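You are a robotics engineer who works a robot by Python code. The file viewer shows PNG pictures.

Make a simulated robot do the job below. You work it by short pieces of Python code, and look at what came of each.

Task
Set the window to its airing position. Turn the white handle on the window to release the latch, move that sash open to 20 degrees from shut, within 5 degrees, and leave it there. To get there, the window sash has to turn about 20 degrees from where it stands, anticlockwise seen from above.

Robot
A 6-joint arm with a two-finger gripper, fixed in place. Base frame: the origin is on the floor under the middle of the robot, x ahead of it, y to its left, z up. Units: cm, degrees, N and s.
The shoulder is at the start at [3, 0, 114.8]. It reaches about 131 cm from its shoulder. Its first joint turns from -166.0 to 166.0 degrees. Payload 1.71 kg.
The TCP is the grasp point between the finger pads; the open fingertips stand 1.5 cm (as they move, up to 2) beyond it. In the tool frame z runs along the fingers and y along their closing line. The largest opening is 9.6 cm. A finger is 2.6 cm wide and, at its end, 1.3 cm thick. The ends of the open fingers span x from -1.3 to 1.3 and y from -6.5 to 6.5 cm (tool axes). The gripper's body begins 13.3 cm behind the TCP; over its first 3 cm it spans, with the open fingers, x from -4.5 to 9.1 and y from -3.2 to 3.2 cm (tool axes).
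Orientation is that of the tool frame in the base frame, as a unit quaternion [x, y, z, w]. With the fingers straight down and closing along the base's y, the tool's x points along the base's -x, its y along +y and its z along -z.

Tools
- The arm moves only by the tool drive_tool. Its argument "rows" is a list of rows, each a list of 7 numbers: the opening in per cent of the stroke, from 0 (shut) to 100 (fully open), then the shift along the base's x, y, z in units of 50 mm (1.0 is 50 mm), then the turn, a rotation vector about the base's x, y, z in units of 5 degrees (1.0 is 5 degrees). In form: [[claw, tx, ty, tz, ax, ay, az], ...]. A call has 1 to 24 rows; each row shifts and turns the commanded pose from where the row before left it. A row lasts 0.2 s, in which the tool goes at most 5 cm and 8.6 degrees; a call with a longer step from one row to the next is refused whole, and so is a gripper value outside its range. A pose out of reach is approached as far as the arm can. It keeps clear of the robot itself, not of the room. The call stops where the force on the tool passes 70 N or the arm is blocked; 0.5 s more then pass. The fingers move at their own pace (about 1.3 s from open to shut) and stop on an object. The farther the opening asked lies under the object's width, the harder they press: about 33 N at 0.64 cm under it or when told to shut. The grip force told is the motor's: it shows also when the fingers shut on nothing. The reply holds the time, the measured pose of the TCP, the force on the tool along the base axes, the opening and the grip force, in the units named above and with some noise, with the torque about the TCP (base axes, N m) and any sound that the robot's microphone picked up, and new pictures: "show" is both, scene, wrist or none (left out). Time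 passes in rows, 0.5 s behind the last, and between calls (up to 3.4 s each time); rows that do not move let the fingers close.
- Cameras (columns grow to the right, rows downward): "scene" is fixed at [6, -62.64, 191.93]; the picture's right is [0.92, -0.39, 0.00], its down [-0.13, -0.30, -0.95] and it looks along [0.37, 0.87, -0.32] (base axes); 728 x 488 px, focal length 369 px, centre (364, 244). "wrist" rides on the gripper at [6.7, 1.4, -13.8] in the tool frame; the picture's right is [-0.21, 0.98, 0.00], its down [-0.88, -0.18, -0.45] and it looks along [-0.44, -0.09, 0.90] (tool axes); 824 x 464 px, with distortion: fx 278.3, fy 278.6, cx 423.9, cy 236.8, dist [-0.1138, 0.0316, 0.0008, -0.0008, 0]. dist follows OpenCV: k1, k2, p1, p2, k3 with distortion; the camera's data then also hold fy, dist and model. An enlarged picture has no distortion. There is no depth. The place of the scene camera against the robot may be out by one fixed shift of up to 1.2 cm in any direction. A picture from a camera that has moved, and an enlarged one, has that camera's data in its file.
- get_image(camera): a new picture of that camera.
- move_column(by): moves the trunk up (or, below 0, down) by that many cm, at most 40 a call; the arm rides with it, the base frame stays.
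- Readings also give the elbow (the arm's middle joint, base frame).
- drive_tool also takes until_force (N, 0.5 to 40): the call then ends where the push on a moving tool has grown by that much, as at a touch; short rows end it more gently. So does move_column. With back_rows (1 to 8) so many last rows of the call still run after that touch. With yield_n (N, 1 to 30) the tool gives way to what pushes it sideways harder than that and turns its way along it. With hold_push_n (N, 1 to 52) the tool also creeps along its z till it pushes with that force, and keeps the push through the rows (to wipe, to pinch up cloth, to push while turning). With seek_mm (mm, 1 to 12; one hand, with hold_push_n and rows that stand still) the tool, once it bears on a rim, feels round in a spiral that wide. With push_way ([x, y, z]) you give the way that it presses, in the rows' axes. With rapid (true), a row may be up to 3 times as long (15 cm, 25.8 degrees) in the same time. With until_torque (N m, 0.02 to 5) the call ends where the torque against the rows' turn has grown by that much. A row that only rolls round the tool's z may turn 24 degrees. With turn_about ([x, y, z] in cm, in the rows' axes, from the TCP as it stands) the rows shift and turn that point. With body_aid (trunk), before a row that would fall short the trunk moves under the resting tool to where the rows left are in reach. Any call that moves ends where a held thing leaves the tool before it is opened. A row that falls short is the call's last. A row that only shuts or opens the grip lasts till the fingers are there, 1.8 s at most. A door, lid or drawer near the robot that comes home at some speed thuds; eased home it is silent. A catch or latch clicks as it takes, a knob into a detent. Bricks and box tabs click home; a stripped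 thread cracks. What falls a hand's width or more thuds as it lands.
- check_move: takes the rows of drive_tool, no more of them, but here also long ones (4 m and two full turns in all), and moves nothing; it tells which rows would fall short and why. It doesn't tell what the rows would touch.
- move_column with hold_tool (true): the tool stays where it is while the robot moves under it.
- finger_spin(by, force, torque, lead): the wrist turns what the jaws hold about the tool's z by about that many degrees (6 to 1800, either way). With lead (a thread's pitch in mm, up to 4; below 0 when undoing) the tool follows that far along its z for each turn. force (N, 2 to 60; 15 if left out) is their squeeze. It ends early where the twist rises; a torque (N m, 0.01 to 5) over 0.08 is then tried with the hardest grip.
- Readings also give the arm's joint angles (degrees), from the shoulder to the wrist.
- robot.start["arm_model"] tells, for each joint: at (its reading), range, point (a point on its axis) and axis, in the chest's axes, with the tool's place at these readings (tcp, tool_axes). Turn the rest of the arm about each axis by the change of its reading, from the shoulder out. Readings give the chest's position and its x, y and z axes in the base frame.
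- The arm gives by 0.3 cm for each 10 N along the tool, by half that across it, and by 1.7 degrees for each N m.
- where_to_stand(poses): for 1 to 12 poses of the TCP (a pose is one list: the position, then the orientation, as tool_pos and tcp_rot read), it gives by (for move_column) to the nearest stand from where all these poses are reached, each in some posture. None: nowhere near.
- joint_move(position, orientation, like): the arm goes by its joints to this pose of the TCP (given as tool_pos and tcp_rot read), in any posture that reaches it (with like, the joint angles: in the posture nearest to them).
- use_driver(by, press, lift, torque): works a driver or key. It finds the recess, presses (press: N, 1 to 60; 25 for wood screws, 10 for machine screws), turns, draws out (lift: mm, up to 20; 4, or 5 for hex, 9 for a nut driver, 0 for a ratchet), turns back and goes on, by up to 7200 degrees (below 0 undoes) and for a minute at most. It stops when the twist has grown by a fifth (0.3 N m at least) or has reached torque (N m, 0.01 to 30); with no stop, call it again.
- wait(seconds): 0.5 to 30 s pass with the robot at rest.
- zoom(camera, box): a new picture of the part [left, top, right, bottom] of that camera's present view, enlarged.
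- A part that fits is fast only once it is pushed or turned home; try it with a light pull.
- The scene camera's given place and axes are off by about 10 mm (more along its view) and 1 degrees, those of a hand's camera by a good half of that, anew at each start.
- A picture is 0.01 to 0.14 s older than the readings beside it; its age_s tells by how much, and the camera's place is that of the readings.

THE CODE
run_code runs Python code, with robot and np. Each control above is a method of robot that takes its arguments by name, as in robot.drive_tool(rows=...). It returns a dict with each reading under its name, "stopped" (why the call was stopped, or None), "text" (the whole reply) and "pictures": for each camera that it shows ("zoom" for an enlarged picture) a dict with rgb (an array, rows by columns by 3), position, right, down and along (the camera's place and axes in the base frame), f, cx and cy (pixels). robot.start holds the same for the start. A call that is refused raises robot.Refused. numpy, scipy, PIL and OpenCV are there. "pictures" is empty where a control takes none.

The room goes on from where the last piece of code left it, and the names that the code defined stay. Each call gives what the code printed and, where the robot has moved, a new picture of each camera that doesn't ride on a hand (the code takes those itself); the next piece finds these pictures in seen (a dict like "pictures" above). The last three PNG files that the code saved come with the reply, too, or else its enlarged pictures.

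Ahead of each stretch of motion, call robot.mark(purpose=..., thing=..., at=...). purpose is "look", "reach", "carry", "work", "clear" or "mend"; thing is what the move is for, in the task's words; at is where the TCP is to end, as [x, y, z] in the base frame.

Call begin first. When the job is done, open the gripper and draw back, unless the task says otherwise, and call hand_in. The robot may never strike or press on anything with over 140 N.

Request:
begin()

```text
The code runs in /workdir/runs/start0.
clock: 0.0
tool_pos: [25.95, 37.54, 150.63]
tcp_rot: [0.0, 1.0, 0.001, -0.001]
ft_force: [0.4, -0.8, -0.6]
moment: [0.0, 0.0, 0.02]
opening: 9.6
grip_force: 0.1
joint angles: [-61.7, -13.4, 0.0, 73.6, -0.7, 89.5, 61.7]
elbow: [-2.52, -10.06, 163.44]
trunk travel left (down, up): [-31.5, 7.5]
chest position: [1.76, -0.09, 114.61]
chest axes: [[0.9999, 0.0, -0.0155], [0.0, 1.0, 0.0], [0.0155, 0.0, 0.9999]]
at 0 s; pictures: scene
```

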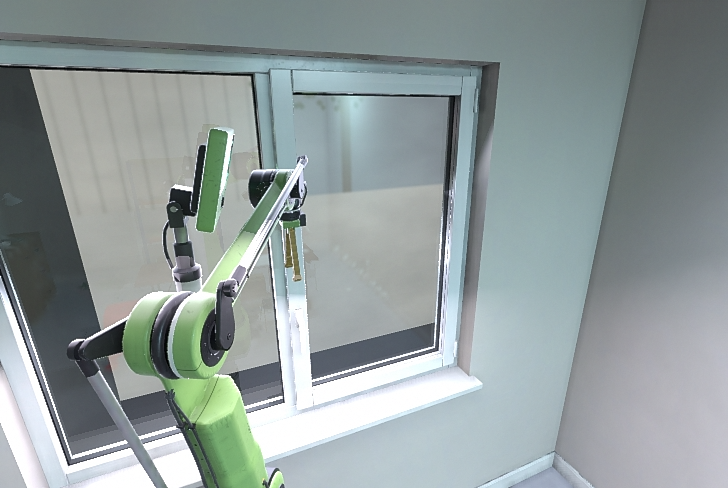

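```python
print(robot.start.keys())
for k,v in robot.start.items():
    if k!='pictures': print(k, v)
p=robot.start['pictures']['scene']
print({k:v for k,v in p.items() if k!='rgb'})
from PIL import Image
z=robot.zoom(camera='scene',box=[250,270,370,420])
Image.fromarray(z['pictures']['zoom']['rgb']).save('z1.png')
print({k:v for k,v in z['pictures']['zoom'].items() if k!='rgb'})
w=robot.get_image(camera='wrist')
Image.fromarray(w['pictures']['wrist']['rgb']).save('w0.png')
print({k:v for k,v in w['pictures']['wrist'].items() if k!='rgb'})
```

```text
dict_keys(['stopped', 'text', 'clock', 'tool_pos', 'tcp_rot', 'ft_force', 'moment', 'opening', 'grip_force', 'joint angles', 'elbow', 'trunk travel left (down, up)', 'chest position', 'chest axes', 'pictures', 'arm_model'])
stopped None
text clock: 0.0
tool_pos: [25.95, 37.54, 150.63]
tcp_rot: [0.0, 1.0, 0.001, -0.001]
ft_force: [0.4, -0.8, -0.6]
moment: [0.0, 0.0, 0.02]
opening: 9.6
grip_force: 0.1
joint angles: [-61.7, -13.4, 0.0, 73.6, -0.7, 89.5, 61.7]
elbow: [-2.52, -10.06, 163.44]
trunk travel left (down, up): [-31.5, 7.5]
chest position: [1.76, -0.09, 114.61]
chest axes: [[0.9999, 0.0, -0.0155], [0.0, 1.0, 0.0], [0.0155, 0.0, 0.9999]]
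clock 0.0
tool_pos [25.95, 37.54, 150.63]
tcp_rot [0.0, 1.0, 0.001, -0.001]
ft_force [0.4, -0.8, -0.6]
moment [0.0, 0.0, 0.02]
opening 9.6
grip_force 0.1
joint angles [-61.7, -13.4, 0.0, 73.6, -0.7, 89.5, 61.7]
elbow [-2.52, -10.06, 163.44]
trunk travel left (down, up) [-31.5, 7.5]
chest position [1.76, -0.09, 114.61]
chest axes [[0.9999, 0.0, -0.0155], [0.0, 1.0, 0.0], [0.0155, 0.0, 0.9999]]
arm_model {'at': [-61.73, -13.41, 0.0, 73.6, -0.66, 89.5, 61.72], 'range': [[-164.0, 164.0], [-52.0, 84.0], [0.0, 0.0], [28.0, 167.0], [-164.0, 164.0], [-115.0, 115.0], [-172.0, 172.0]], 'point': [[1.49, 0.0, -17.74], [1.22, -0.01, 0.06], [-0.65, -3.07, 14.6], [-5.02, -10.21, 48.53], [15.72, 28.72, 61.86], [20.45, 37.53, 61.94], [20.65, 37.55, 55.44]], 'axis': [[0.0155, 0.0, -0.9999], [0.0, 0.0, 0.0], [0.0, 0.0, 0.0], [0.0, 0.0, 0.0], [0.4736, 0.8807, 0.0074], [-0.8804, 0.4736, -0.0252], [0.0299, 0.0023, -0.9996]], 'slides': [False, False, False, False, False, False, False], 'tcp': [21.2, 37.59, 36.75], 'tool_axes': [[-0.9996, -0.0002, -0.0299], [-0.0003, 1.0, 0.0023], [0.0299, 0.0023, -0.9996]]}
{'position': array([  6.  , -62.64, 191.93]), 'right': array([ 0.9197, -0.3927,  0.    ]), 'down': array([-0.1265, -0.2962, -0.9467]), 'along': array([ 0.3718,  0.8707, -0.3221]), 'f': 368.8, 'cx': 364.0, 'cy': 244.0, 'age_s': 0.045}
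{'position': array([  6.  , -62.64, 191.93]), 'right': array([ 0.9197, -0.3927,  0.    ]), 'down': array([-0.1265, -0.2962, -0.9467]), 'along': array([ 0.3718,  0.8707, -0.3221]), 'f': 1199.8, 'cx': 539.7, 'cy': -84.6, 'age_s': 0.045}
{'position': array([ 19.11,  39.11, 164.34]), 'right': array([0.2051, 0.9787, 0.0017]), 'down': array([ 0.8771, -0.1846,  0.4435]), 'along': array([ 0.4344, -0.0894, -0.8963]), 'f': 278.3, 'cx': 423.9, 'cy': 236.8, 'fy': 278.6, 'dist': array([-0.1138,  0.0316,  0.0008, -0.0008,  0.    ]), 'model': 'radial', 'age_s': 0.04}
at 0 s; pictures: z1.png, w0.png
```

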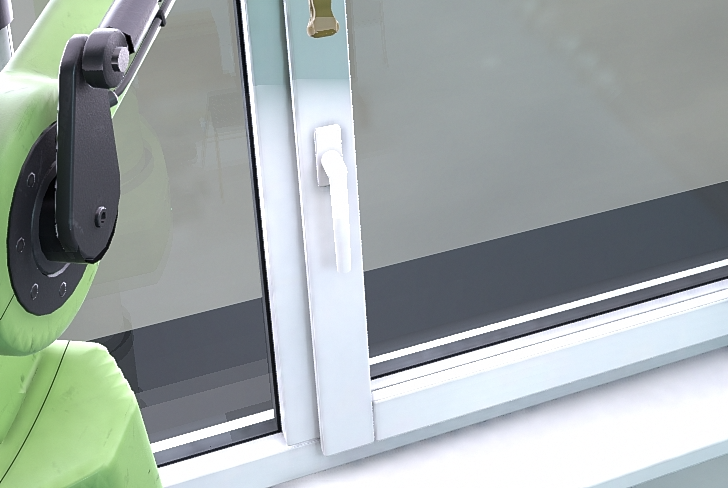

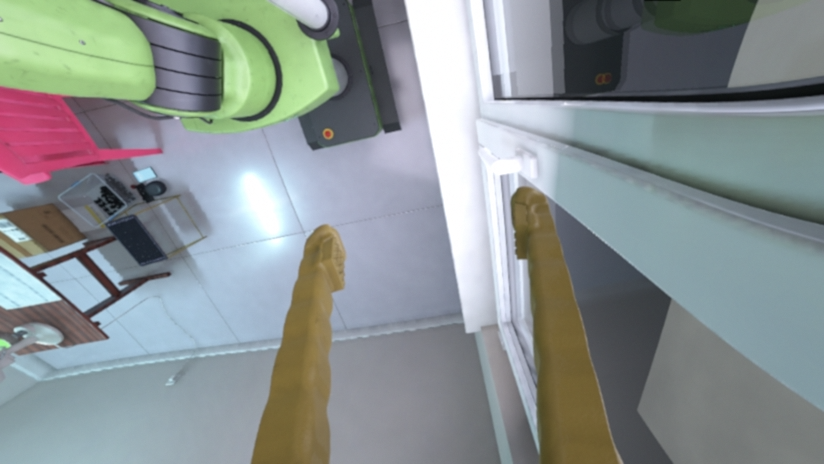

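```python
def sv(r,name,cam='zoom'):
    p=r['pictures'][cam]; Image.fromarray(p['rgb']).save(name); 
    print(name,{k:v for k,v in p.items() if k!='rgb'}, p['rgb'].shape); return p
S0=robot.start['pictures']['scene']; W0=w['pictures']['wrist']
zs1=sv(robot.zoom(camera='scene',box=[260,295,350,365]),'zs1.png')
zw1=sv(robot.zoom(camera='wrist',box=[450,100,590,200]),'zw1.png')
zw2=sv(robot.zoom(camera='wrist',box=[380,0,824,464]),'zw2.png')
```

```text
zs1.png {'position': array([  6.  , -62.64, 191.93]), 'right': array([ 0.9197, -0.3927,  0.    ]), 'down': array([-0.1265, -0.2962, -0.9467]), 'along': array([ 0.3718,  0.8707, -0.3221]), 'f': 2571.0, 'cx': 775.3, 'cy': -355.5, 'age_s': 0.045} (488, 728, 3)
zw1.png {'position': array([ 19.11,  39.11, 164.34]), 'right': array([0.2051, 0.9787, 0.0017]), 'down': array([ 0.8771, -0.1846,  0.4435]), 'along': array([ 0.4344, -0.0894, -0.8963]), 'f': 1169.4, 'cx': -16.7, 'cy': 614.6, 'age_s': 0.04} (460, 824, 3)
zw2.png {'position': array([ 19.11,  39.11, 164.34]), 'right': array([0.2051, 0.9787, 0.0017]), 'down': array([ 0.8771, -0.1846,  0.4435]), 'along': array([ 0.4344, -0.0894, -0.8963]), 'f': 249.3, 'cx': 399.2, 'cy': 235.6, 'age_s': 0.04} (460, 824, 3)
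at 0 s; pictures: zs1.png, zw1.png, zw2.png
```

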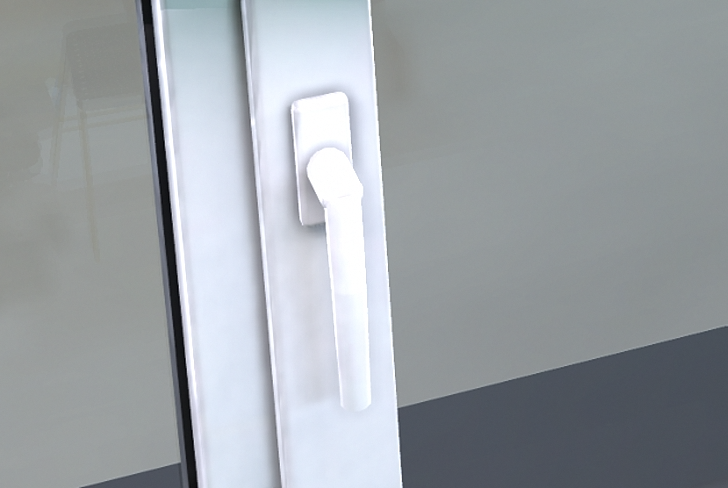

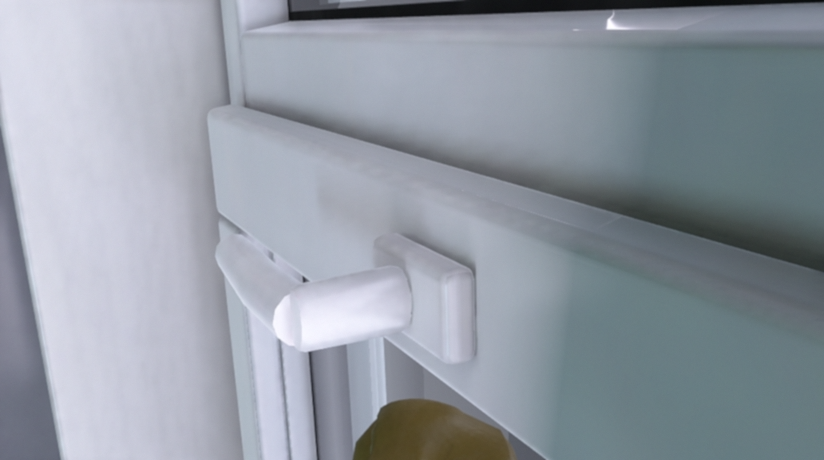

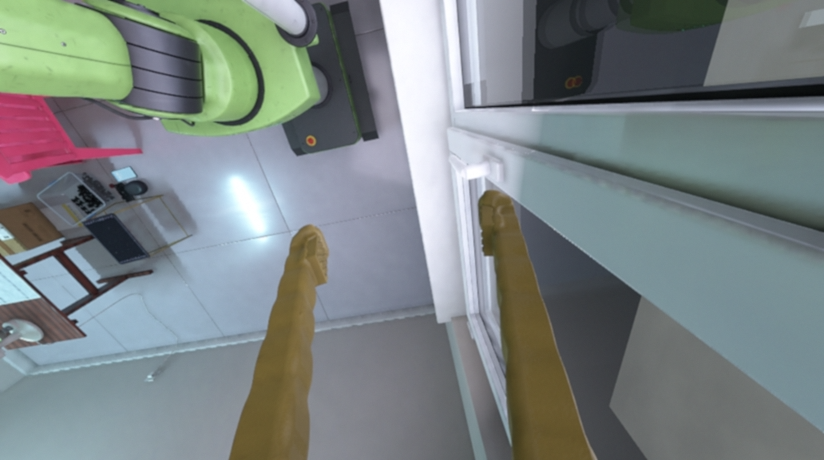

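```python
def ray(p,u,v):
    d=p['along']+p['right']*(u-p['cx'])/p['f']+p['down']*(v-p['cy'])/p.get('fy',p['f'])
    return np.array(p['position'],float), d/np.linalg.norm(d)
def tri(*rs):
    A=np.zeros((3,3));b=np.zeros(3)
    for o,d in rs:
        M=np.eye(3)-np.outer(d,d);A+=M;b+=M@o
    x=np.linalg.solve(A,b)
    return x.round(2),[round(float(np.linalg.norm(np.cross(x-o,d))),2) for o,d in rs]
z1=z['pictures']['zoom']
for n,a,b in [('tip',(zs1,356,405),(zw1,228,250)),('knee',(zs1,344,192),(zw1,285,320)),('plTL',(zs1,297,103),(zw1,443,273)),('plTR',(zs1,347,96),(zw1,445,363)),('plBL',(zs1,303,224),(zw1,375,243)),('sashBL',(z1,323,455),(zw1,208,113)),('stileBR',(z1,374,442),(zw1,217,212)),('sill corner',(S0,482,384),(zw2,437,322))]:
    print(n,tri(ray(*a),ray(*b)))
zs2=sv(robot.zoom(camera='scene',box=[380,300,530,410]),'zs2.png')
zs3=sv(robot.zoom(camera='scene',box=[400,50,520,140]),'zs3.png')
zs4=sv(robot.zoom(camera='scene',box=[230,50,350,140]),'zs4.png')
```

```text
tip (array([ 29.56,  47.58, 113.53]), [0.43, 0.43])
knee (array([ 29.59,  47.06, 126.09]), [0.35, 0.35])
plTL (array([ 28.37,  51.08, 129.2 ]), [0.38, 0.38])
plTR (array([ 31.02,  51.12, 129.02]), [0.26, 0.26])
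plBL (array([ 28.42,  51.14, 122.36]), [0.22, 0.22])
sashBL (array([26.61, 51.89, 86.  ]), [0.46, 0.46])
stileBR (array([32.68, 51.8 , 85.71]), [0.56, 0.56])
sill corner (array([104.63,  38.6 ,  82.48]), [0.47, 0.47])
zs2.png {'position': array([  6.  , -62.64, 191.93]), 'right': array([ 0.9197, -0.3927,  0.    ]), 'down': array([-0.1265, -0.2962, -0.9467]), 'along': array([ 0.3718,  0.8707, -0.3221]), 'f': 1636.1, 'cx': -39.7, 'cy': -248.4, 'age_s': 0.045} (488, 728, 3)
zs3.png {'position': array([  6.  , -62.64, 191.93]), 'right': array([ 0.9197, -0.3927,  0.    ]), 'down': array([-0.1265, -0.2962, -0.9467]), 'along': array([ 0.3718,  0.8707, -0.3221]), 'f': 1999.7, 'cx': -156.5, 'cy': 1051.9, 'age_s': 0.045} (488, 728, 3)
zs4.png {'position': array([  6.  , -62.64, 191.93]), 'right': array([ 0.9197, -0.3927,  0.    ]), 'down': array([-0.1265, -0.2962, -0.9467]), 'along': array([ 0.3718,  0.8707, -0.3221]), 'f': 1999.7, 'cx': 765.2, 'cy': 1051.9, 'age_s': 0.045} (488, 728, 3)
at 0 s; pictures: zs2.png, zs3.png, zs4.png
```

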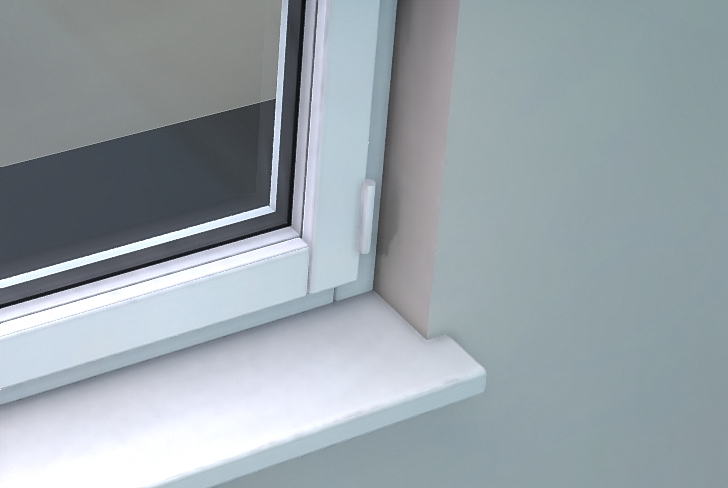

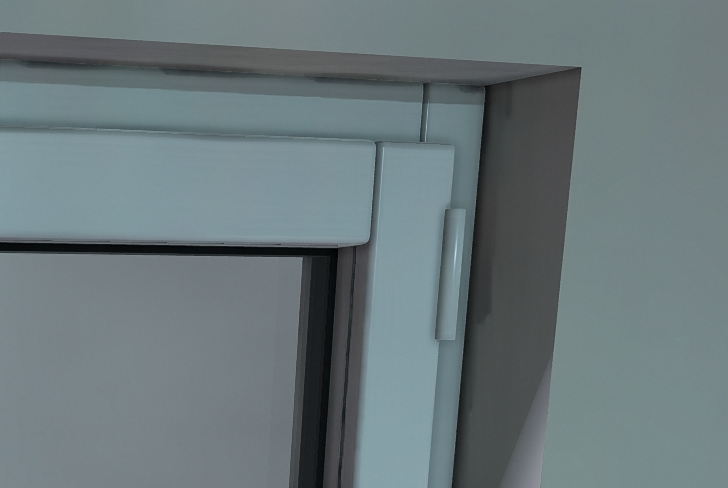

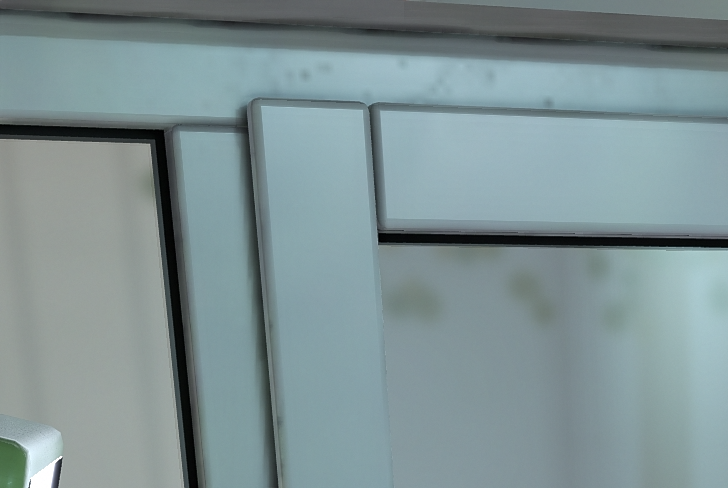

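```python
def hit(r,ax,val):
    o,d=r; return (o+d*(val-o[ax])/d[ax]).round(2)
for n,a in [('BR',(zs2,357,282)),('hinge lo top',(zs2,369,182)),('hinge lo bot',(zs2,365,253)),('TR',(zs3,454,145)),('hinge hi top',(zs3,455,210)),('hinge hi bot',(zs3,445,340)),('TL',(zs4,253,99)),('BL',(z1,323,455))]:
    print(n,hit(ray(*a),1,52.0),hit(ray(*a),1,51.3))
# wall direction from equal heights
TL=hit(ray(zs4,253,99),1,52);BL=hit(ray(z1,323,455),1,52)
print(hit(ray(zs3,454,145),2,TL[2]),hit(ray(zs2,357,282),2,BL[2]))
# sill front edge in the wrist camera
print(hit(ray(zw2,381,0),2,82.5),hit(ray(zw2,437,322),2,82.5))
print(hit(ray(S0,482,384),2,82.5),hit(ray(S0,266,458),2,82.5))
zw3=sv(robot.zoom(camera='wrist',box=[440,270,560,360]),'zw3.png')
zw4=sv(robot.zoom(camera='wrist',box=[380,0,560,140]),'zw4.png')
```

```text
BR [99.44 52.   85.8 ] [98.87 51.3  86.45]
hinge lo top [99.78 52.   97.68] [99.21 51.3  98.25]
hinge lo bot [100.11  52.    89.14] [99.54 51.3  89.77]
TR [ 97.95  52.   205.82] [ 97.39  51.3  205.74]
hinge hi top [ 98.5   52.   201.95] [ 97.94  51.3  201.88]
hinge hi bot [ 98.65  52.   193.92] [ 98.09  51.3  193.91]
TL [ 26.25  52.   205.23] [ 26.13  51.3  205.15]
BL [27.1  52.   85.88] [26.97 51.3  86.52]
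[ 94.04  47.13 205.23] [99.37 51.92 85.88]
[-6.36 39.96 82.5 ] [103.94  38.56  82.5 ]
[105.24  38.94  82.5 ] [12.78 38.22 82.5 ]
zw3.png {'position': array([ 19.11,  39.11, 164.34]), 'right': array([0.2051, 0.9787, 0.0017]), 'down': array([ 0.8771, -0.1846,  0.4435]), 'along': array([ 0.4344, -0.0894, -0.8963]), 'f': 1335.3, 'cx': 30.0, 'cy': -159.3, 'age_s': 0.04} (460, 824, 3)
zw4.png {'position': array([ 19.11,  39.11, 164.34]), 'right': array([0.2051, 0.9787, 0.0017]), 'down': array([ 0.8771, -0.1846,  0.4435]), 'along': array([ 0.4344, -0.0894, -0.8963]), 'f': 787.8, 'cx': 266.3, 'cy': 738.1, 'age_s': 0.04} (460, 824, 3)
at 0 s; pictures: zw3.png, zw4.png
```

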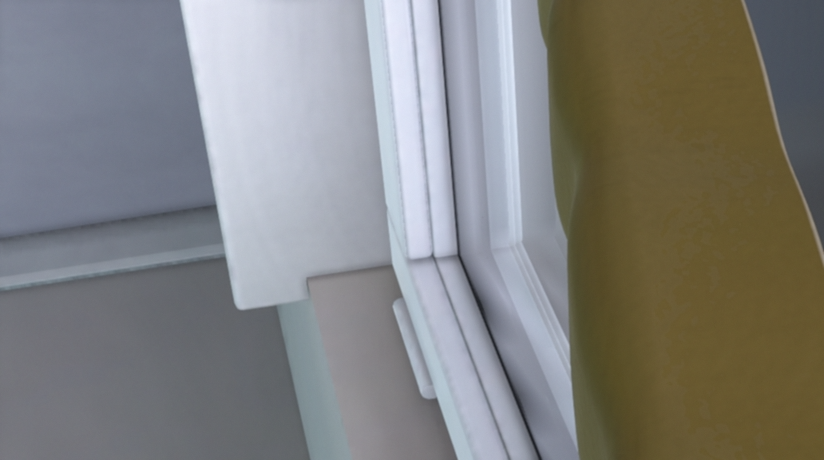

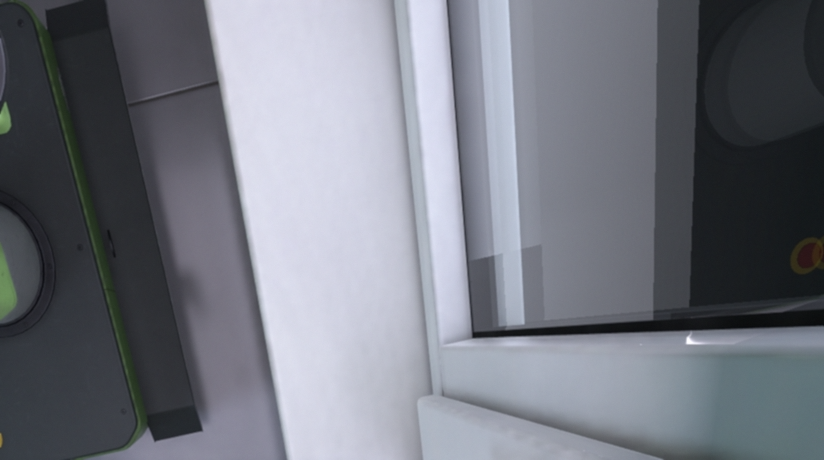

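```python
from scipy.spatial.transform import Rotation as Rot, Slerp
print(tri(ray(zs2,369,182),ray(zw3,430,394)),tri(ray(zs2,365,253),ray(zw3,400,304)),tri(ray(zs2,486,372),ray(zw3,237,308)))
def rows_from(poses,claws):
    rows=[]
    for i in range(1,len(poses)):
        (p0,R0),(p1,R1)=poses[i-1],poses[i]
        c=claws if np.isscalar(claws) else claws[i-1]
        rows.append([float(c)]+[float(x) for x in (np.array(p1)-p0)/5]+[float(x) for x in np.degrees((R1*R0.inv()).as_rotvec())/5])
    return rows
def line(p0,R0,p1,R1,n,ease=True):
    s=Slerp([0,1],Rot.concatenate([R0,R1])); out=[]
    for i in range(n+1):
        t=i/n
        if ease: t=0.5*t+0.5*(3*t*t-2*t**3)
        out.append((np.array(p0)+(np.array(p1)-p0)*t,s(min(t,1))))
    return out
def arc(p0,R0,c,axis,deg,n,ease=False):
    out=[]
    for i in range(n+1):
        t=i/n
        if ease: t=0.5*t+0.5*(3*t*t-2*t**3)
        Q=Rot.from_rotvec(np.radians(deg*t)*np.array(axis,float))
        out.append((np.array(c)+Q.apply(np.array(p0)-c),Q*R0))
    return out
p0=np.array(robot.start['tool_pos']);R0=Rot.from_quat(robot.start['tcp_rot'])
Rup=Rot.from_matrix(np.array([[0,0,1],[1,0,0],[0,1,0]]).T)
Rdn=Rot.from_matrix(np.array([[0,0,-1],[-1,0,0],[0,1,0]]).T)
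sp=np.array([29.6,47.6,125.7]);hg=np.array([99,51.5,0])
for Rg in (Rup,Rdn):
    g=sp+[0,0,-7.5];pre=g+[0,-7,0]
    P=line(p0,R0,pre,Rg,10,False)+[(g,Rg)]
    P+=arc(g,Rg,sp,[0,1,0],-90,6)[1:]
    P+=arc(*P[-1],hg,[0,0,1],20,4)[1:]
    P+=[(P[-1][0]+P[-1][1].apply([0,0,-8]),P[-1][1])]
    r=robot.check_move(rows=rows_from(P,60)); print(r['text']); print({k:v for k,v in r.items() if k!='text'})
```

```text
(array([98.83, 50.92, 98.45]), [0.13, 0.13]) (array([99.16, 50.96, 89.93]), [0.18, 0.18]) (array([105.26,  38.89,  82.26]), [0.34, 0.34])
would fall short: row 22 (row 22: the arm would meet the robot's body; short by 1.5 cm and 0.0 degrees; no clear posture reaches the last pose from here; it does with the tool turned by [-14.0, -5.0, 0.0] degrees about the base axes; with body_aid the robot looks for a place from which the rows are in reach)
{'stopped': None, 'would fall short': "row 22 (row 22: the arm would meet the robot's body; short by 1.5 cm and 0.0 degrees; no clear posture reaches the last pose from here; it does with the tool turned by [-14.0, -5.0, 0.0] degrees about the base axes; with body_aid the robot looks for a place from which the rows are in reach)", 'pictures': {}}
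would fall short: row 17, 18, 19, 20, 21, 22 (row 17: joint 6 at its end (1 is at the shoulder); short by 1.0 cm and 7.0 degrees; another posture of the arm reaches the last pose; with body_aid the robot looks for a place from which the rows are in reach)
{'stopped': None, 'would fall short': 'row 17, 18, 19, 20, 21, 22 (row 17: joint 6 at its end (1 is at the shoulder); short by 1.0 cm and 7.0 degrees; another posture of the arm reaches the last pose; with body_aid the robot looks for a place from which the rows are in reach)', 'pictures': {}}
at 0 s; pictures: scene
```

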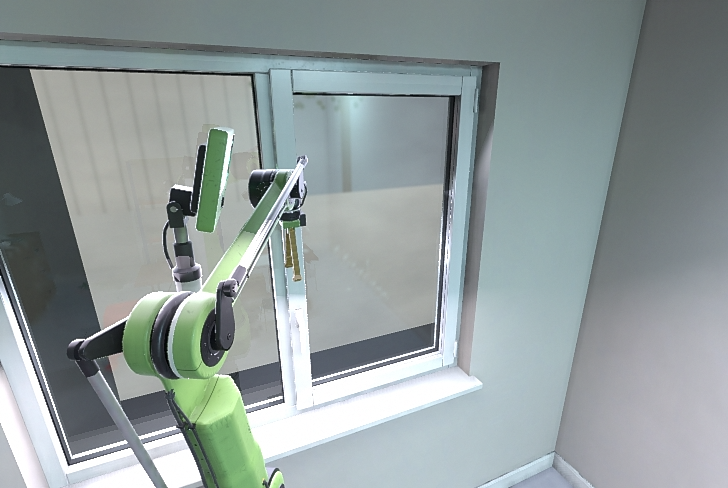

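```python
hg=np.array([99,51.0,0])
for tilt in (10,15):
    Rg=Rot.from_euler('x',-tilt,degrees=True)*Rup
    g=sp+[0,0,-7.5];pre=g+Rg.apply([0,0,-8])
    P=line(p0,R0,pre,Rg,10,False)+[(g,Rg)]
    P+=arc(g,Rg,sp,[0,1,0],-90,6)[1:]
    P+=arc(*P[-1],hg,[0,0,1],22,4)[1:]
    P+=[(P[-1][0]+P[-1][1].apply([0,0,-12]),P[-1][1])]
    r=robot.check_move(rows=rows_from(P,60)); print(tilt,Rg.apply([0,0,1]),r['text'])
    pts=np.array([[x,y,zz] for x in(-1.3,1.3) for y in(-6.5,6.5) for zz in (2,)]+[[x,y,-13.3] for x in(-4.5,9.1) for y in(-3.2,3.2)])
    print([round(float((p+R.apply(pts))[:,1].max()),1) for p,R in P[:11]])
```

```text
10 [ 0.          0.98480775 -0.17364818] would fall short: row 22 (row 22: the arm would meet the robot's body; short by 2.6 cm and 0.0 degrees; no clear posture reaches the last pose from here; it does with the tool turned by [-15.0, -3.0, 0.0] degrees about the base axes; with body_aid the robot looks for a place from which the rows are in reach)
[44.0, 44.6, 44.9, 45.0, 45.0, 44.8, 44.4, 43.9, 43.3, 42.6, 41.9]
15 [ 0.          0.96592583 -0.25881905] every row is in reach
[44.0, 44.6, 44.9, 45.1, 45.1, 44.9, 44.5, 44.1, 43.5, 42.8, 42.1]
at 0 s; pictures: scene
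```

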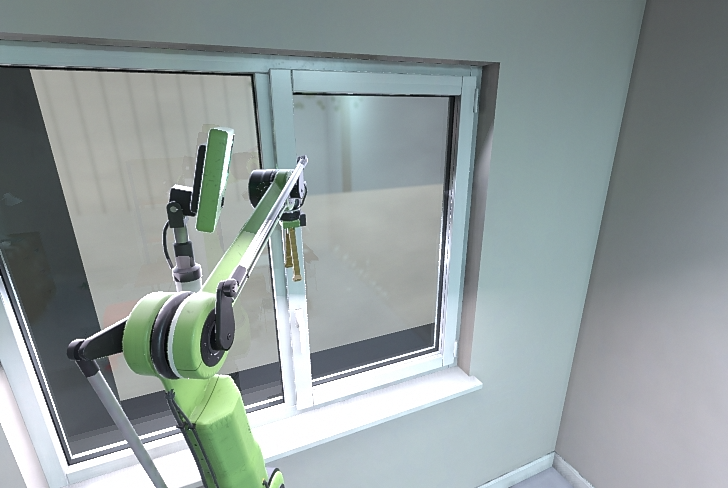

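```python
Rg=Rot.from_euler('x',-15,degrees=True)*Rup
g=sp+[0,0,-7.5];pre=g+Rg.apply([0,0,-8])
P=line(p0,R0,pre,Rg,18)
rows=rows_from(P,np.linspace(100,60,19)[1:])
print(robot.check_move(rows=rows)['text'], max(np.linalg.norm(r[4:])*5 for r in rows))
robot.mark(purpose='reach',thing='white handle on the window',at=[float(x) for x in pre])
r=robot.drive_tool(rows=rows,show='wrist');print(r['text'])
cmd=(pre.copy(),Rg)
W1=sv(r,'w1.png','wrist')
zw5=sv(robot.zoom(camera='wrist',box=[280,20,580,300]),'zw5.png')
```

```text
every row is in reach 7.733143381386292
clock: 4.1
tool_pos: [29.55, 39.83, 120.2]
tcp_rot: [0.562, 0.561, 0.43, -0.429]
ft_force: [0.5, 0.3, 0.3]
moment: [0.0, 0.02, -0.04]
opening: 5.73
grip_force: 0.0
joint angles: [-32.3, -10.4, 0.0, 142.6, 72.2, 58.6, 98.6]
elbow: [-4.41, -4.99, 164.04]
joints allow a turn about the tool's z of: [70.0, -270.0]
trunk travel left (down, up): [-31.5, 7.5]
chest position: [1.71, -0.11, 114.61]
chest axes: [[0.9999, 0.0, -0.015], [0.0, 1.0, 0.0001], [0.015, -0.0001, 0.9999]]
w1.png {'position': array([ 30.62,  28.37, 130.15]), 'right': array([ 0.9787, -0.0555, -0.1977]), 'down': array([-0.1848, -0.6575, -0.7304]), 'along': array([-0.0894,  0.7514, -0.6537]), 'f': 278.3, 'cx': 423.9, 'cy': 236.8, 'fy': 278.6, 'dist': array([-0.1138,  0.0316,  0.0008, -0.0008,  0.    ]), 'model': 'radial', 'age_s': 0.026} (464, 824, 3)
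zw5.png {'position': array([ 30.62,  28.37, 130.15]), 'right': array([ 0.9787, -0.0555, -0.1977]), 'down': array([-0.1848, -0.6575, -0.7304]), 'along': array([-0.0894,  0.7514, -0.6537]), 'f': 421.2, 'cx': 400.7, 'cy': 360.4, 'age_s': 0.026} (460, 824, 3)
at 4 s; pictures: scene, w1.png, zw5.png
```

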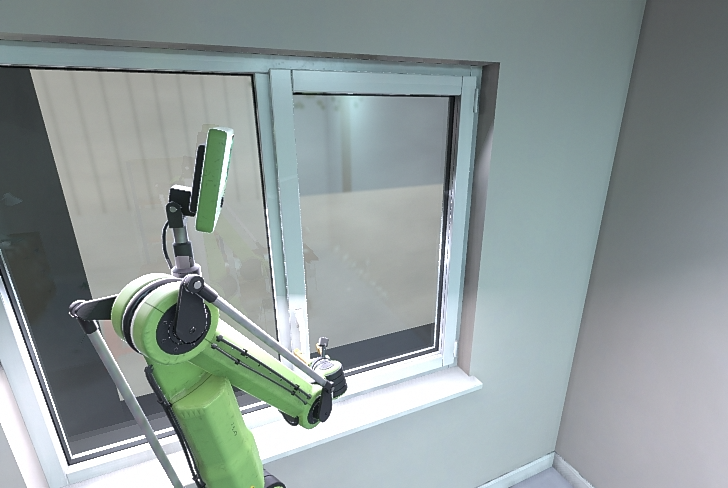

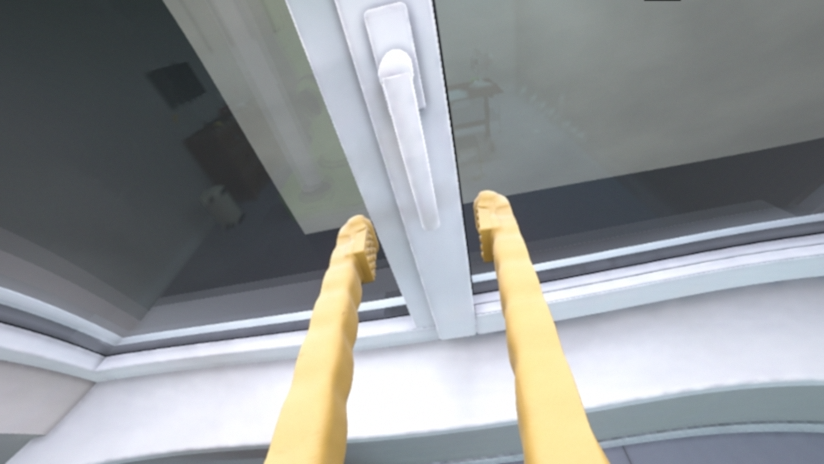

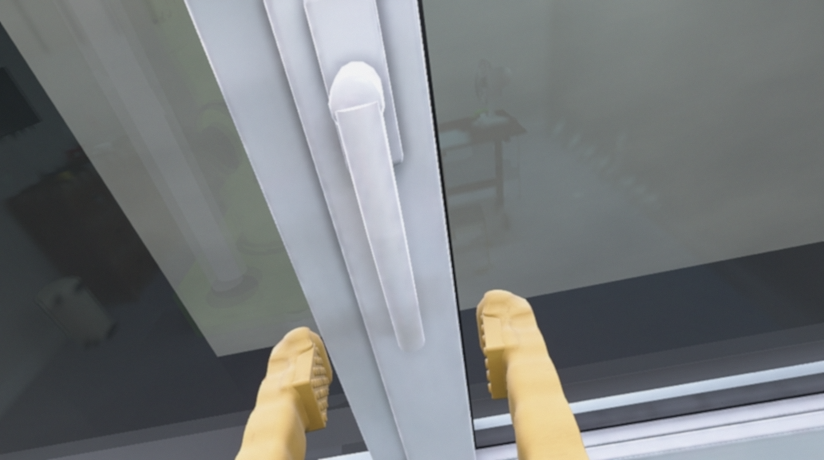

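```python
zw6=sv(robot.zoom(camera='wrist',box=[330,0,470,130]),'zw6.png')
for n,a in [('tip',[(zs1,356,408),(zw1,222,255),(zw5,412,348)]),('knee',[(zs1,344,195),(zw1,277,322),(zw5,358,106)])]:
    print(n,tri(*[ray(*x) for x in a]),tri(*[ray(*x) for x in a[1:]]))
def proj(p,X):
    d=np.array(X)-p['position'];zz=d@p['along']
    return (p['cx']+p['f']*(d@p['right'])/zz, p['cy']+p['f']*(d@p['down'])/zz)
pt=np.array(r['tool_pos']);Rt=Rot.from_quat(r['tcp_rot'])
print([np.round(proj(zw5,pt+Rt.apply([0,s*2.87,zz]))) for s in(-1,1) for zz in (0,1.5)])
```

```text
zw6.png {'position': array([ 30.62,  28.37, 130.15]), 'right': array([ 0.9787, -0.0555, -0.1977]), 'down': array([-0.1848, -0.6575, -0.7304]), 'along': array([-0.0894,  0.7514, -0.6537]), 'f': 856.0, 'cx': 491.7, 'cy': 794.0, 'age_s': 0.026} (460, 824, 3)
tip (array([ 29.4,  47.2, 114.1]), [0.56, 0.24, 0.4]) (array([ 29.14,  47.2 , 114.52]), [0.07, 0.07])
knee (array([ 29.41,  46.49, 126.78]), [0.51, 0.39, 0.35]) (array([ 29.2 ,  46.65, 127.04]), [0.21, 0.21])
[array([332., 373.]), array([337., 355.]), array([488., 344.]), array([481., 328.])]
at 4 s; pictures: zw6.png
```

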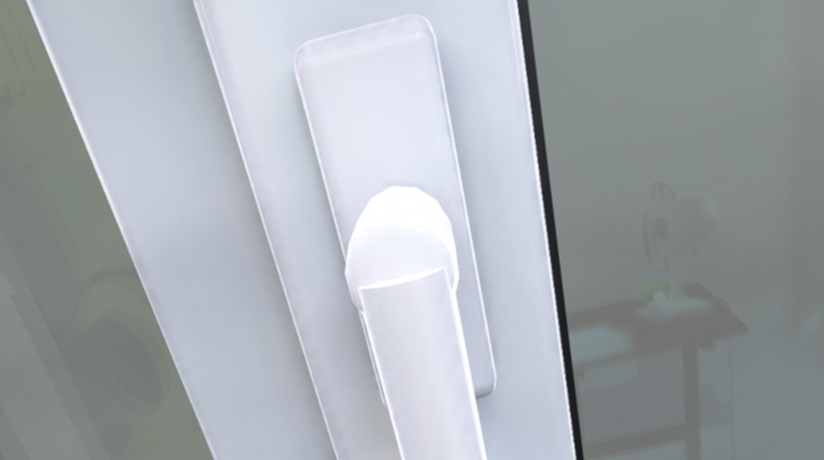

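```python
for n,a in [('plTL',[(zs1,297,103),(zw1,443,273),(zw6,299,58)]),('plTR',[(zs1,347,96),(zw1,445,363),(zw6,431,26)]),('plBL',[(zs1,303,224),(zw1,375,243),(zw6,388,412)])]:
    print(n,tri(*[ray(*x) for x in a]),tri(*[ray(*x) for x in a[1:]]))
for yy in (50.6,51.0):
    c=[hit(ray(zw6,*uv),1,yy) for uv in [(299,58),(431,26),(497,392),(388,412)]]
    print(c,np.mean(c,0),hit(ray(zw6,398,186),1,yy))
print([hit(ray(zw6,*uv),1,46.8) for uv in [(346,285),(459,268),(360,289),(445,268)]])
print([hit(ray(zw5,*uv),1,47) for uv in [(375,255),(406,250),(400,346),(424,342)]])
```

```text
plTL (array([ 28.14,  50.48, 130.11]), [0.62, 0.49, 0.36]) (array([ 27.89,  50.71, 130.41]), [0.21, 0.21])
plTR (array([ 30.74,  50.48, 130.01]), [0.59, 0.43, 0.4]) (array([ 30.54,  50.68, 130.34]), [0.21, 0.21])
plBL (array([ 28.14,  50.63, 123.31]), [0.63, 0.28, 0.43]) (array([ 27.93,  50.77, 123.67]), [0.02, 0.02])
[array([ 28.1 ,  50.6 , 130.46]), array([ 30.74,  50.6 , 130.41]), array([ 30.69,  50.6 , 123.61]), array([ 27.97,  50.6 , 123.73])] [ 29.375   50.6    127.0525] [ 29.44  50.6  128.09]
[array([ 28.05,  51.  , 130.47]), array([ 30.74,  51.  , 130.41]), array([ 30.69,  51.  , 123.49]), array([ 27.92,  51.  , 123.61])] [ 29.35   51.    126.995] [ 29.41  51.   128.06]
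[array([ 28.28,  46.8 , 127.18]), array([ 30.41,  46.8 , 127.01]), array([ 28.52,  46.8 , 127.06]), array([ 30.15,  46.8 , 127.06])]
[array([ 28.54,  47.  , 120.85]), array([ 30.04,  47.  , 120.77]), array([ 28.58,  47.  , 115.02]), array([ 29.97,  47.  , 114.98])]
at 4 s; pictures: none, as the robot has not moved
```

```python
sp=np.array([29.4,47.5,126.9]);g=sp+[0,0,-7.7]
P=line(cmd[0],Rg,g,Rg,6)
rows=rows_from(P,[60,58,55,52,48,45])+[[0,0,0,0,0,0,0]]
robot.mark(purpose='reach',thing='white handle on the window',at=[float(x) for x in g])
r=robot.drive_tool(rows=rows,show='wrist');print(r['text'])
cmd=(g.copy(),Rg)
W2=sv(r,'w2.png','wrist')
```

```text
clock: 6.7
tool_pos: [29.37, 47.51, 119.2]
tcp_rot: [0.562, 0.56, 0.431, -0.43]
ft_force: [-0.4, -0.8, 1.7]
moment: [0.1, -0.1, -0.05]
opening: 1.31
grip_force: 28.6
joint angles: [-43.5, -2.0, 0.0, 146.6, 69.6, 48.0, 103.1]
elbow: [1.45, -1.23, 164.76]
joints allow a turn about the tool's z of: [70.0, -270.0]
trunk travel left (down, up): [-31.5, 7.5]
chest position: [1.76, -0.09, 114.61]
chest axes: [[0.9999, 0.0, -0.0155], [0.0, 1.0, -0.0001], [0.0155, 0.0001, 0.9999]]
w2.png {'position': array([ 30.74,  36.01, 128.99]), 'right': array([ 0.9784, -0.0558, -0.1993]), 'down': array([-0.1862, -0.657 , -0.7305]), 'along': array([-0.0901,  0.7518, -0.6531]), 'f': 278.3, 'cx': 423.9, 'cy': 236.8, 'fy': 278.6, 'dist': array([-0.1138,  0.0316,  0.0008, -0.0008,  0.    ]), 'model': 'radial', 'age_s': 0.034} (464, 824, 3)
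at 7 s; pictures: scene, w2.png
```

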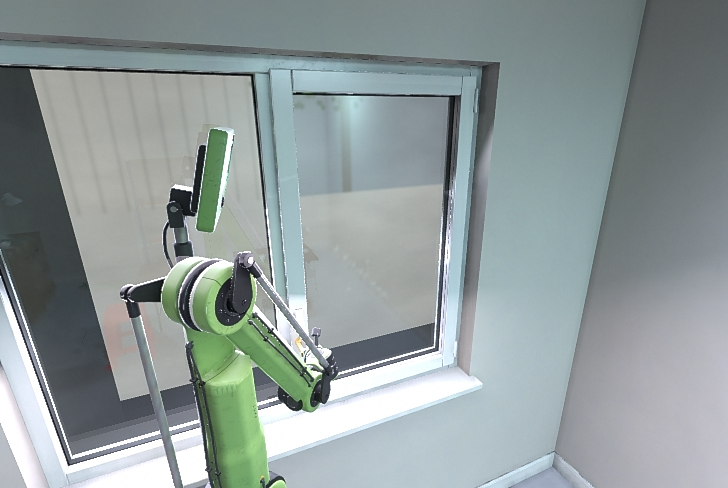

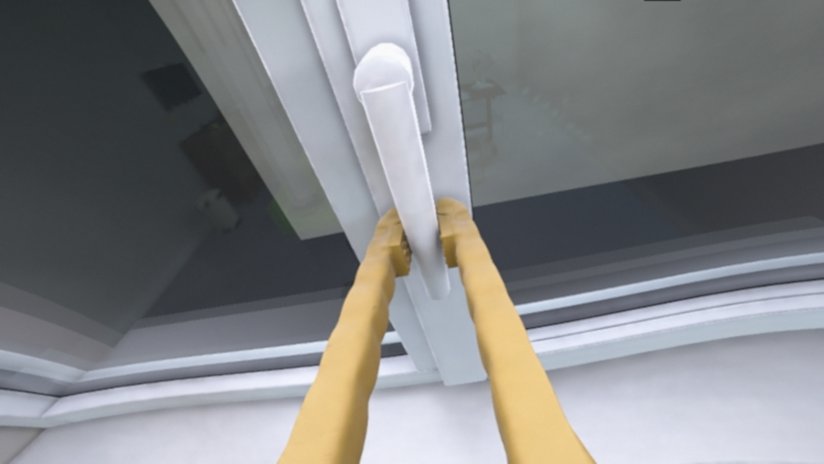

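```python
import cv2
def rayd(p,u,v):
    K=np.array([[p['f'],0,p['cx']],[0,p['fy'],p['cy']],[0,0,1]])
    x,y=cv2.undistortPoints(np.array([[[u,v]]],float),K,np.array(p['dist']))[0,0]
    d=p['along']+p['right']*x+p['down']*y
    return np.array(p['position'],float),d/np.linalg.norm(d)
print('lever top edge',tri(rayd(W2,384,87),ray(zw6,402,278)),'tip',tri(rayd(W2,440,299),ray(zw5,412,350)))
P=arc(cmd[0],cmd[1],sp,[0,1,0],-90,18)
rows=rows_from(P,0)
print(robot.check_move(rows=rows)['text'])
robot.mark(purpose='work',thing='white handle on the window',at=[float(x) for x in P[-1][0]])
r=robot.drive_tool(rows=rows,until_force=32,show='wrist');print(r['text'],r['stopped'])
W3=sv(r,'w3.png','wrist')
```

```text
lever top edge (array([ 29.3 ,  47.98, 126.78]), [0.1, 0.1]) tip (array([ 29.41,  45.7 , 115.64]), [0.12, 0.12])
every row is in reach
clock: 8.4
tool_pos: [29.51, 47.34, 119.37]
tcp_rot: [0.503, 0.609, 0.491, -0.367]
ft_force: [-29.3, 2.1, 10.4]
moment: [0.02, 0.75, -0.02]
opening: 1.79
grip_force: 33.0
joint angles: [-39.9, 2.4, 0.0, 149.0, 70.7, 49.1, 90.3]
elbow: [4.8, 1.32, 164.81]
joints allow a turn about the tool's z of: [80.0, -260.0]
trunk travel left (down, up): [-31.5, 7.5]
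chest position: [-1.95, 0.08, 114.76]
chest axes: [[0.9998, 0.0004, 0.0174], [-0.0004, 1.0, 0.0002], [-0.0174, -0.0002, 0.9998]]
stopped in row 5: the force on the tool changed by as much as was asked; the commanded pose now lies on the row's line, as far along as the tool got stopped in row 5: the force on the tool changed by as much as was asked; the commanded pose now lies on the row's line, as far along as the tool got
w3.png {'position': array([ 28.6 ,  35.77, 129.28]), 'right': array([ 0.9987, -0.0422,  0.0284]), 'down': array([-0.0061, -0.6534, -0.7569]), 'along': array([ 0.0505,  0.7558, -0.6529]), 'f': 278.3, 'cx': 423.9, 'cy': 236.8, 'fy': 278.6, 'dist': array([-0.1138,  0.0316,  0.0008, -0.0008,  0.    ]), 'model': 'radial', 'age_s': 0.044} (464, 824, 3)
at 8 s; pictures: scene, w3.png
```

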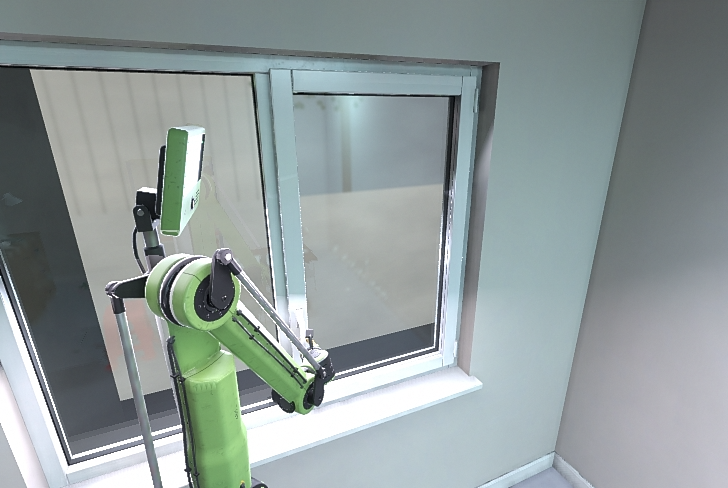

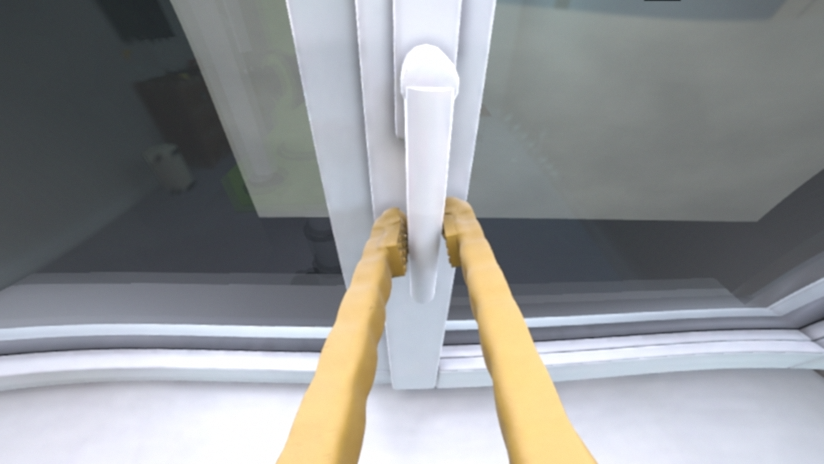

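```python
zw7=sv(robot.zoom(camera='wrist',box=[300,0,560,320]),'zw7.png')
zs5=sv(robot.zoom(camera='scene',box=[260,295,350,365]),'zs5.png')
print([hit(rayd(W3,*uv),1,47) for uv in [(429,87),(423,301)]],[hit(rayd(W2,*uv),1,47) for uv in [(384,87),(440,299)]])
Rt=Rot.from_quat(r['tcp_rot']);print(np.degrees((Rt*Rg.inv()).as_rotvec()))
```

```text
zw7.png {'position': array([ 28.6 ,  35.77, 129.28]), 'right': array([ 0.9987, -0.0422,  0.0284]), 'down': array([-0.0061, -0.6534, -0.7569]), 'along': array([ 0.0505,  0.7558, -0.6529]), 'f': 368.9, 'cx': 402.2, 'cy': 345.5, 'age_s': 0.044} (460, 824, 3)
zs5.png {'position': array([  6.  , -62.64, 191.93]), 'right': array([ 0.9197, -0.3927,  0.    ]), 'down': array([-0.1265, -0.2962, -0.9467]), 'along': array([ 0.3718,  0.8707, -0.3221]), 'f': 2571.0, 'cx': 775.3, 'cy': -355.5, 'age_s': 0.049} (488, 728, 3)
[array([ 29.33,  47.  , 126.96]), array([ 29.45,  47.  , 113.89])] [array([ 29.46,  47.  , 126.88]), array([ 29.37,  47.  , 113.84])]
[  0.30494906 -13.23162923   0.69925365]
at 8 s; pictures: zw7.png, zs5.png
```

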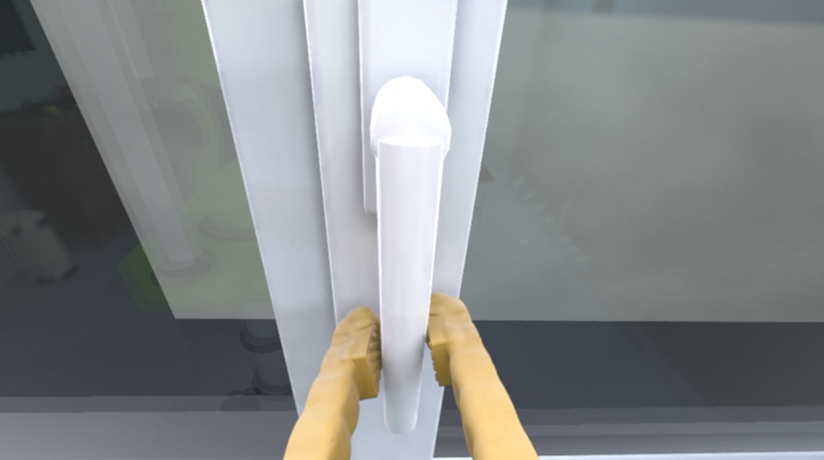

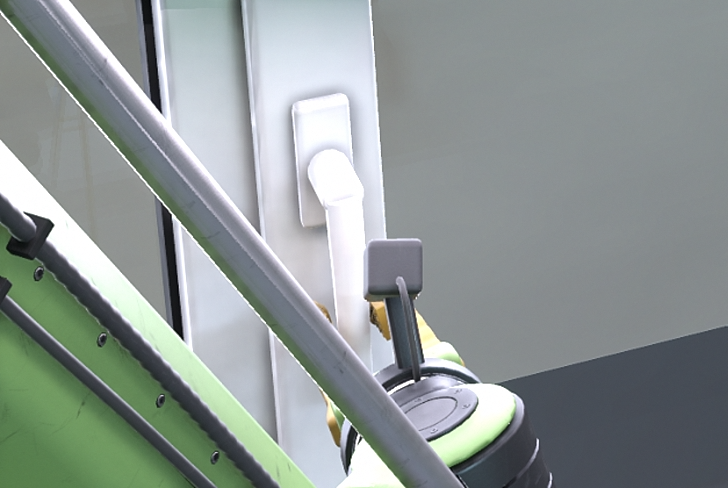

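```python
Pa=arc(g,Rg,sp,[0,1,0],-14,3)[::-1]
robot.mark(purpose='work',thing='white handle on the window',at=[float(x) for x in g])
r=robot.drive_tool(rows=rows_from(Pa,0),until_force=40,show='wrist');print(r['text'])
W4=sv(r,'w4.png','wrist')
pt=np.array(r['tool_pos']);Rt=Rot.from_quat(r['tcp_rot']);print(np.degrees((Rt*Rg.inv()).as_rotvec()))
print(robot.check_move(rows=rows_from(arc(pt,Rt,sp,[0,1,0],90,18),0))['text'])
```

```text
clock: 9.7
tool_pos: [29.59, 47.33, 119.17]
tcp_rot: [0.558, 0.564, 0.433, -0.428]
ft_force: [-3.3, 2.2, 22.3]
moment: [0.0, -0.25, -0.07]
opening: 1.31
grip_force: 32.9
joint angles: [-41.2, 0.4, 0.0, 147.6, 70.3, 50.6, 102.1]
elbow: [3.48, 0.16, 164.76]
joints allow a turn about the tool's z of: [70.0, -270.0]
trunk travel left (down, up): [-31.5, 7.5]
chest position: [0.16, 0.02, 114.79]
chest axes: [[1.0, -0.0007, -0.0014], [0.0007, 1.0, 0.0003], [0.0014, -0.0003, 1.0]]
w4.png {'position': array([ 30.88,  35.89, 129.09]), 'right': array([ 0.9809, -0.049 , -0.1887]), 'down': array([-0.1737, -0.6589, -0.7319]), 'along': array([-0.0884,  0.7506, -0.6548]), 'f': 278.3, 'cx': 423.9, 'cy': 236.8, 'fy': 278.6, 'dist': array([-0.1138,  0.0316,  0.0008, -0.0008,  0.    ]), 'model': 'radial', 'age_s': 0.023} (464, 824, 3)
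[ 0.00380022 -0.61734515  0.13906166]
would fall short: row 18 (row 18: joint 6 at its end (1 is at the shoulder); short by 0.7 cm and 7.0 degrees; another posture of the arm reaches the last pose; with body_aid the robot looks for a place from which the rows are in reach)
at 10 s; pictures: scene, w4.png
```

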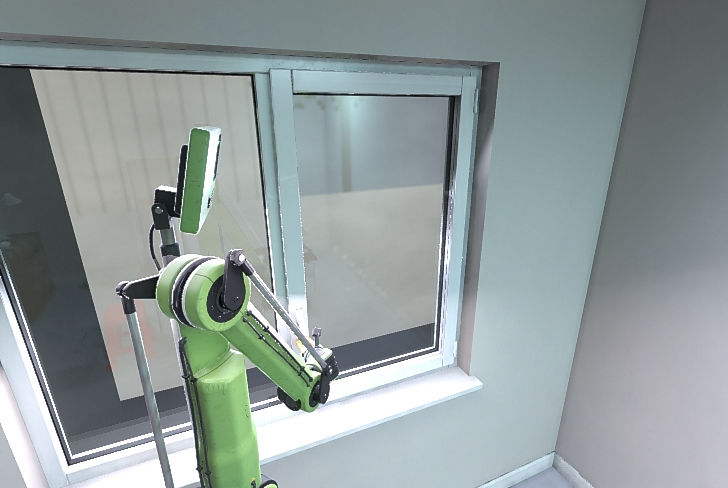

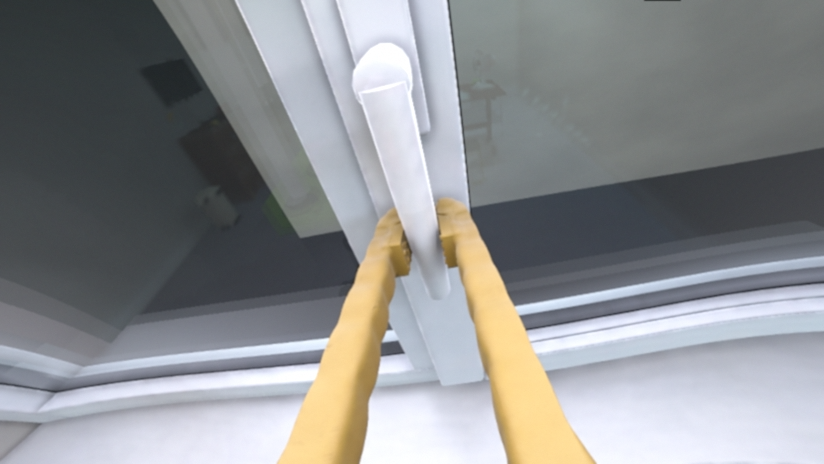

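```python
Pb=arc(pt,Rt,sp,[0,1,0],30,6)
rows=rows_from(Pb,0); rows[0][3]+=0.25/5
robot.mark(purpose='work',thing='white handle on the window',at=[float(x) for x in Pb[-1][0]])
r=robot.drive_tool(rows=rows,until_force=28,show='wrist');print(r['text'])
W5=sv(r,'w5.png','wrist')
pt=np.array(r['tool_pos']);Rt=Rot.from_quat(r['tcp_rot']);print(np.degrees((Rt*Rg.inv()).as_rotvec()),Pb[-1][0])
```

```text
clock: 10.9
tool_pos: [29.41, 47.29, 119.2]
tcp_rot: [0.571, 0.546, 0.421, -0.445]
ft_force: [8.5, 0.9, 0.5]
moment: [0.18, -0.77, 0.12]
opening: 1.41
grip_force: 32.6
joint angles: [-43.1, -1.7, 0.0, 147.0, 70.6, 48.8, 105.0]
elbow: [2.0, -1.02, 164.74]
joints allow a turn about the tool's z of: [60.0, -270.0]
trunk travel left (down, up): [-31.5, 7.5]
chest position: [1.88, -0.08, 114.79]
chest axes: [[0.9999, 0.0, -0.0161], [0.0, 1.0, -0.0003], [0.0161, 0.0003, 0.9999]]
stopped in row 3: the force on the tool changed by as much as was asked; the commanded pose now lies on the row's line, as far along as the tool got
w5.png {'position': array([ 31.12,  35.88, 128.97]), 'right': array([ 0.9676, -0.0575, -0.2457]), 'down': array([-0.2233, -0.6485, -0.7277]), 'along': array([-0.1175,  0.7591, -0.6404]), 'f': 278.3, 'cx': 423.9, 'cy': 236.8, 'fy': 278.6, 'dist': array([-0.1138,  0.0316,  0.0008, -0.0008,  0.    ]), 'model': 'radial', 'age_s': 0.049} (464, 824, 3)
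[ 0.57208124  2.77708701 -0.42342333] [ 25.69954483  47.33       120.11062363]
at 11 s; pictures: scene, w5.png
```

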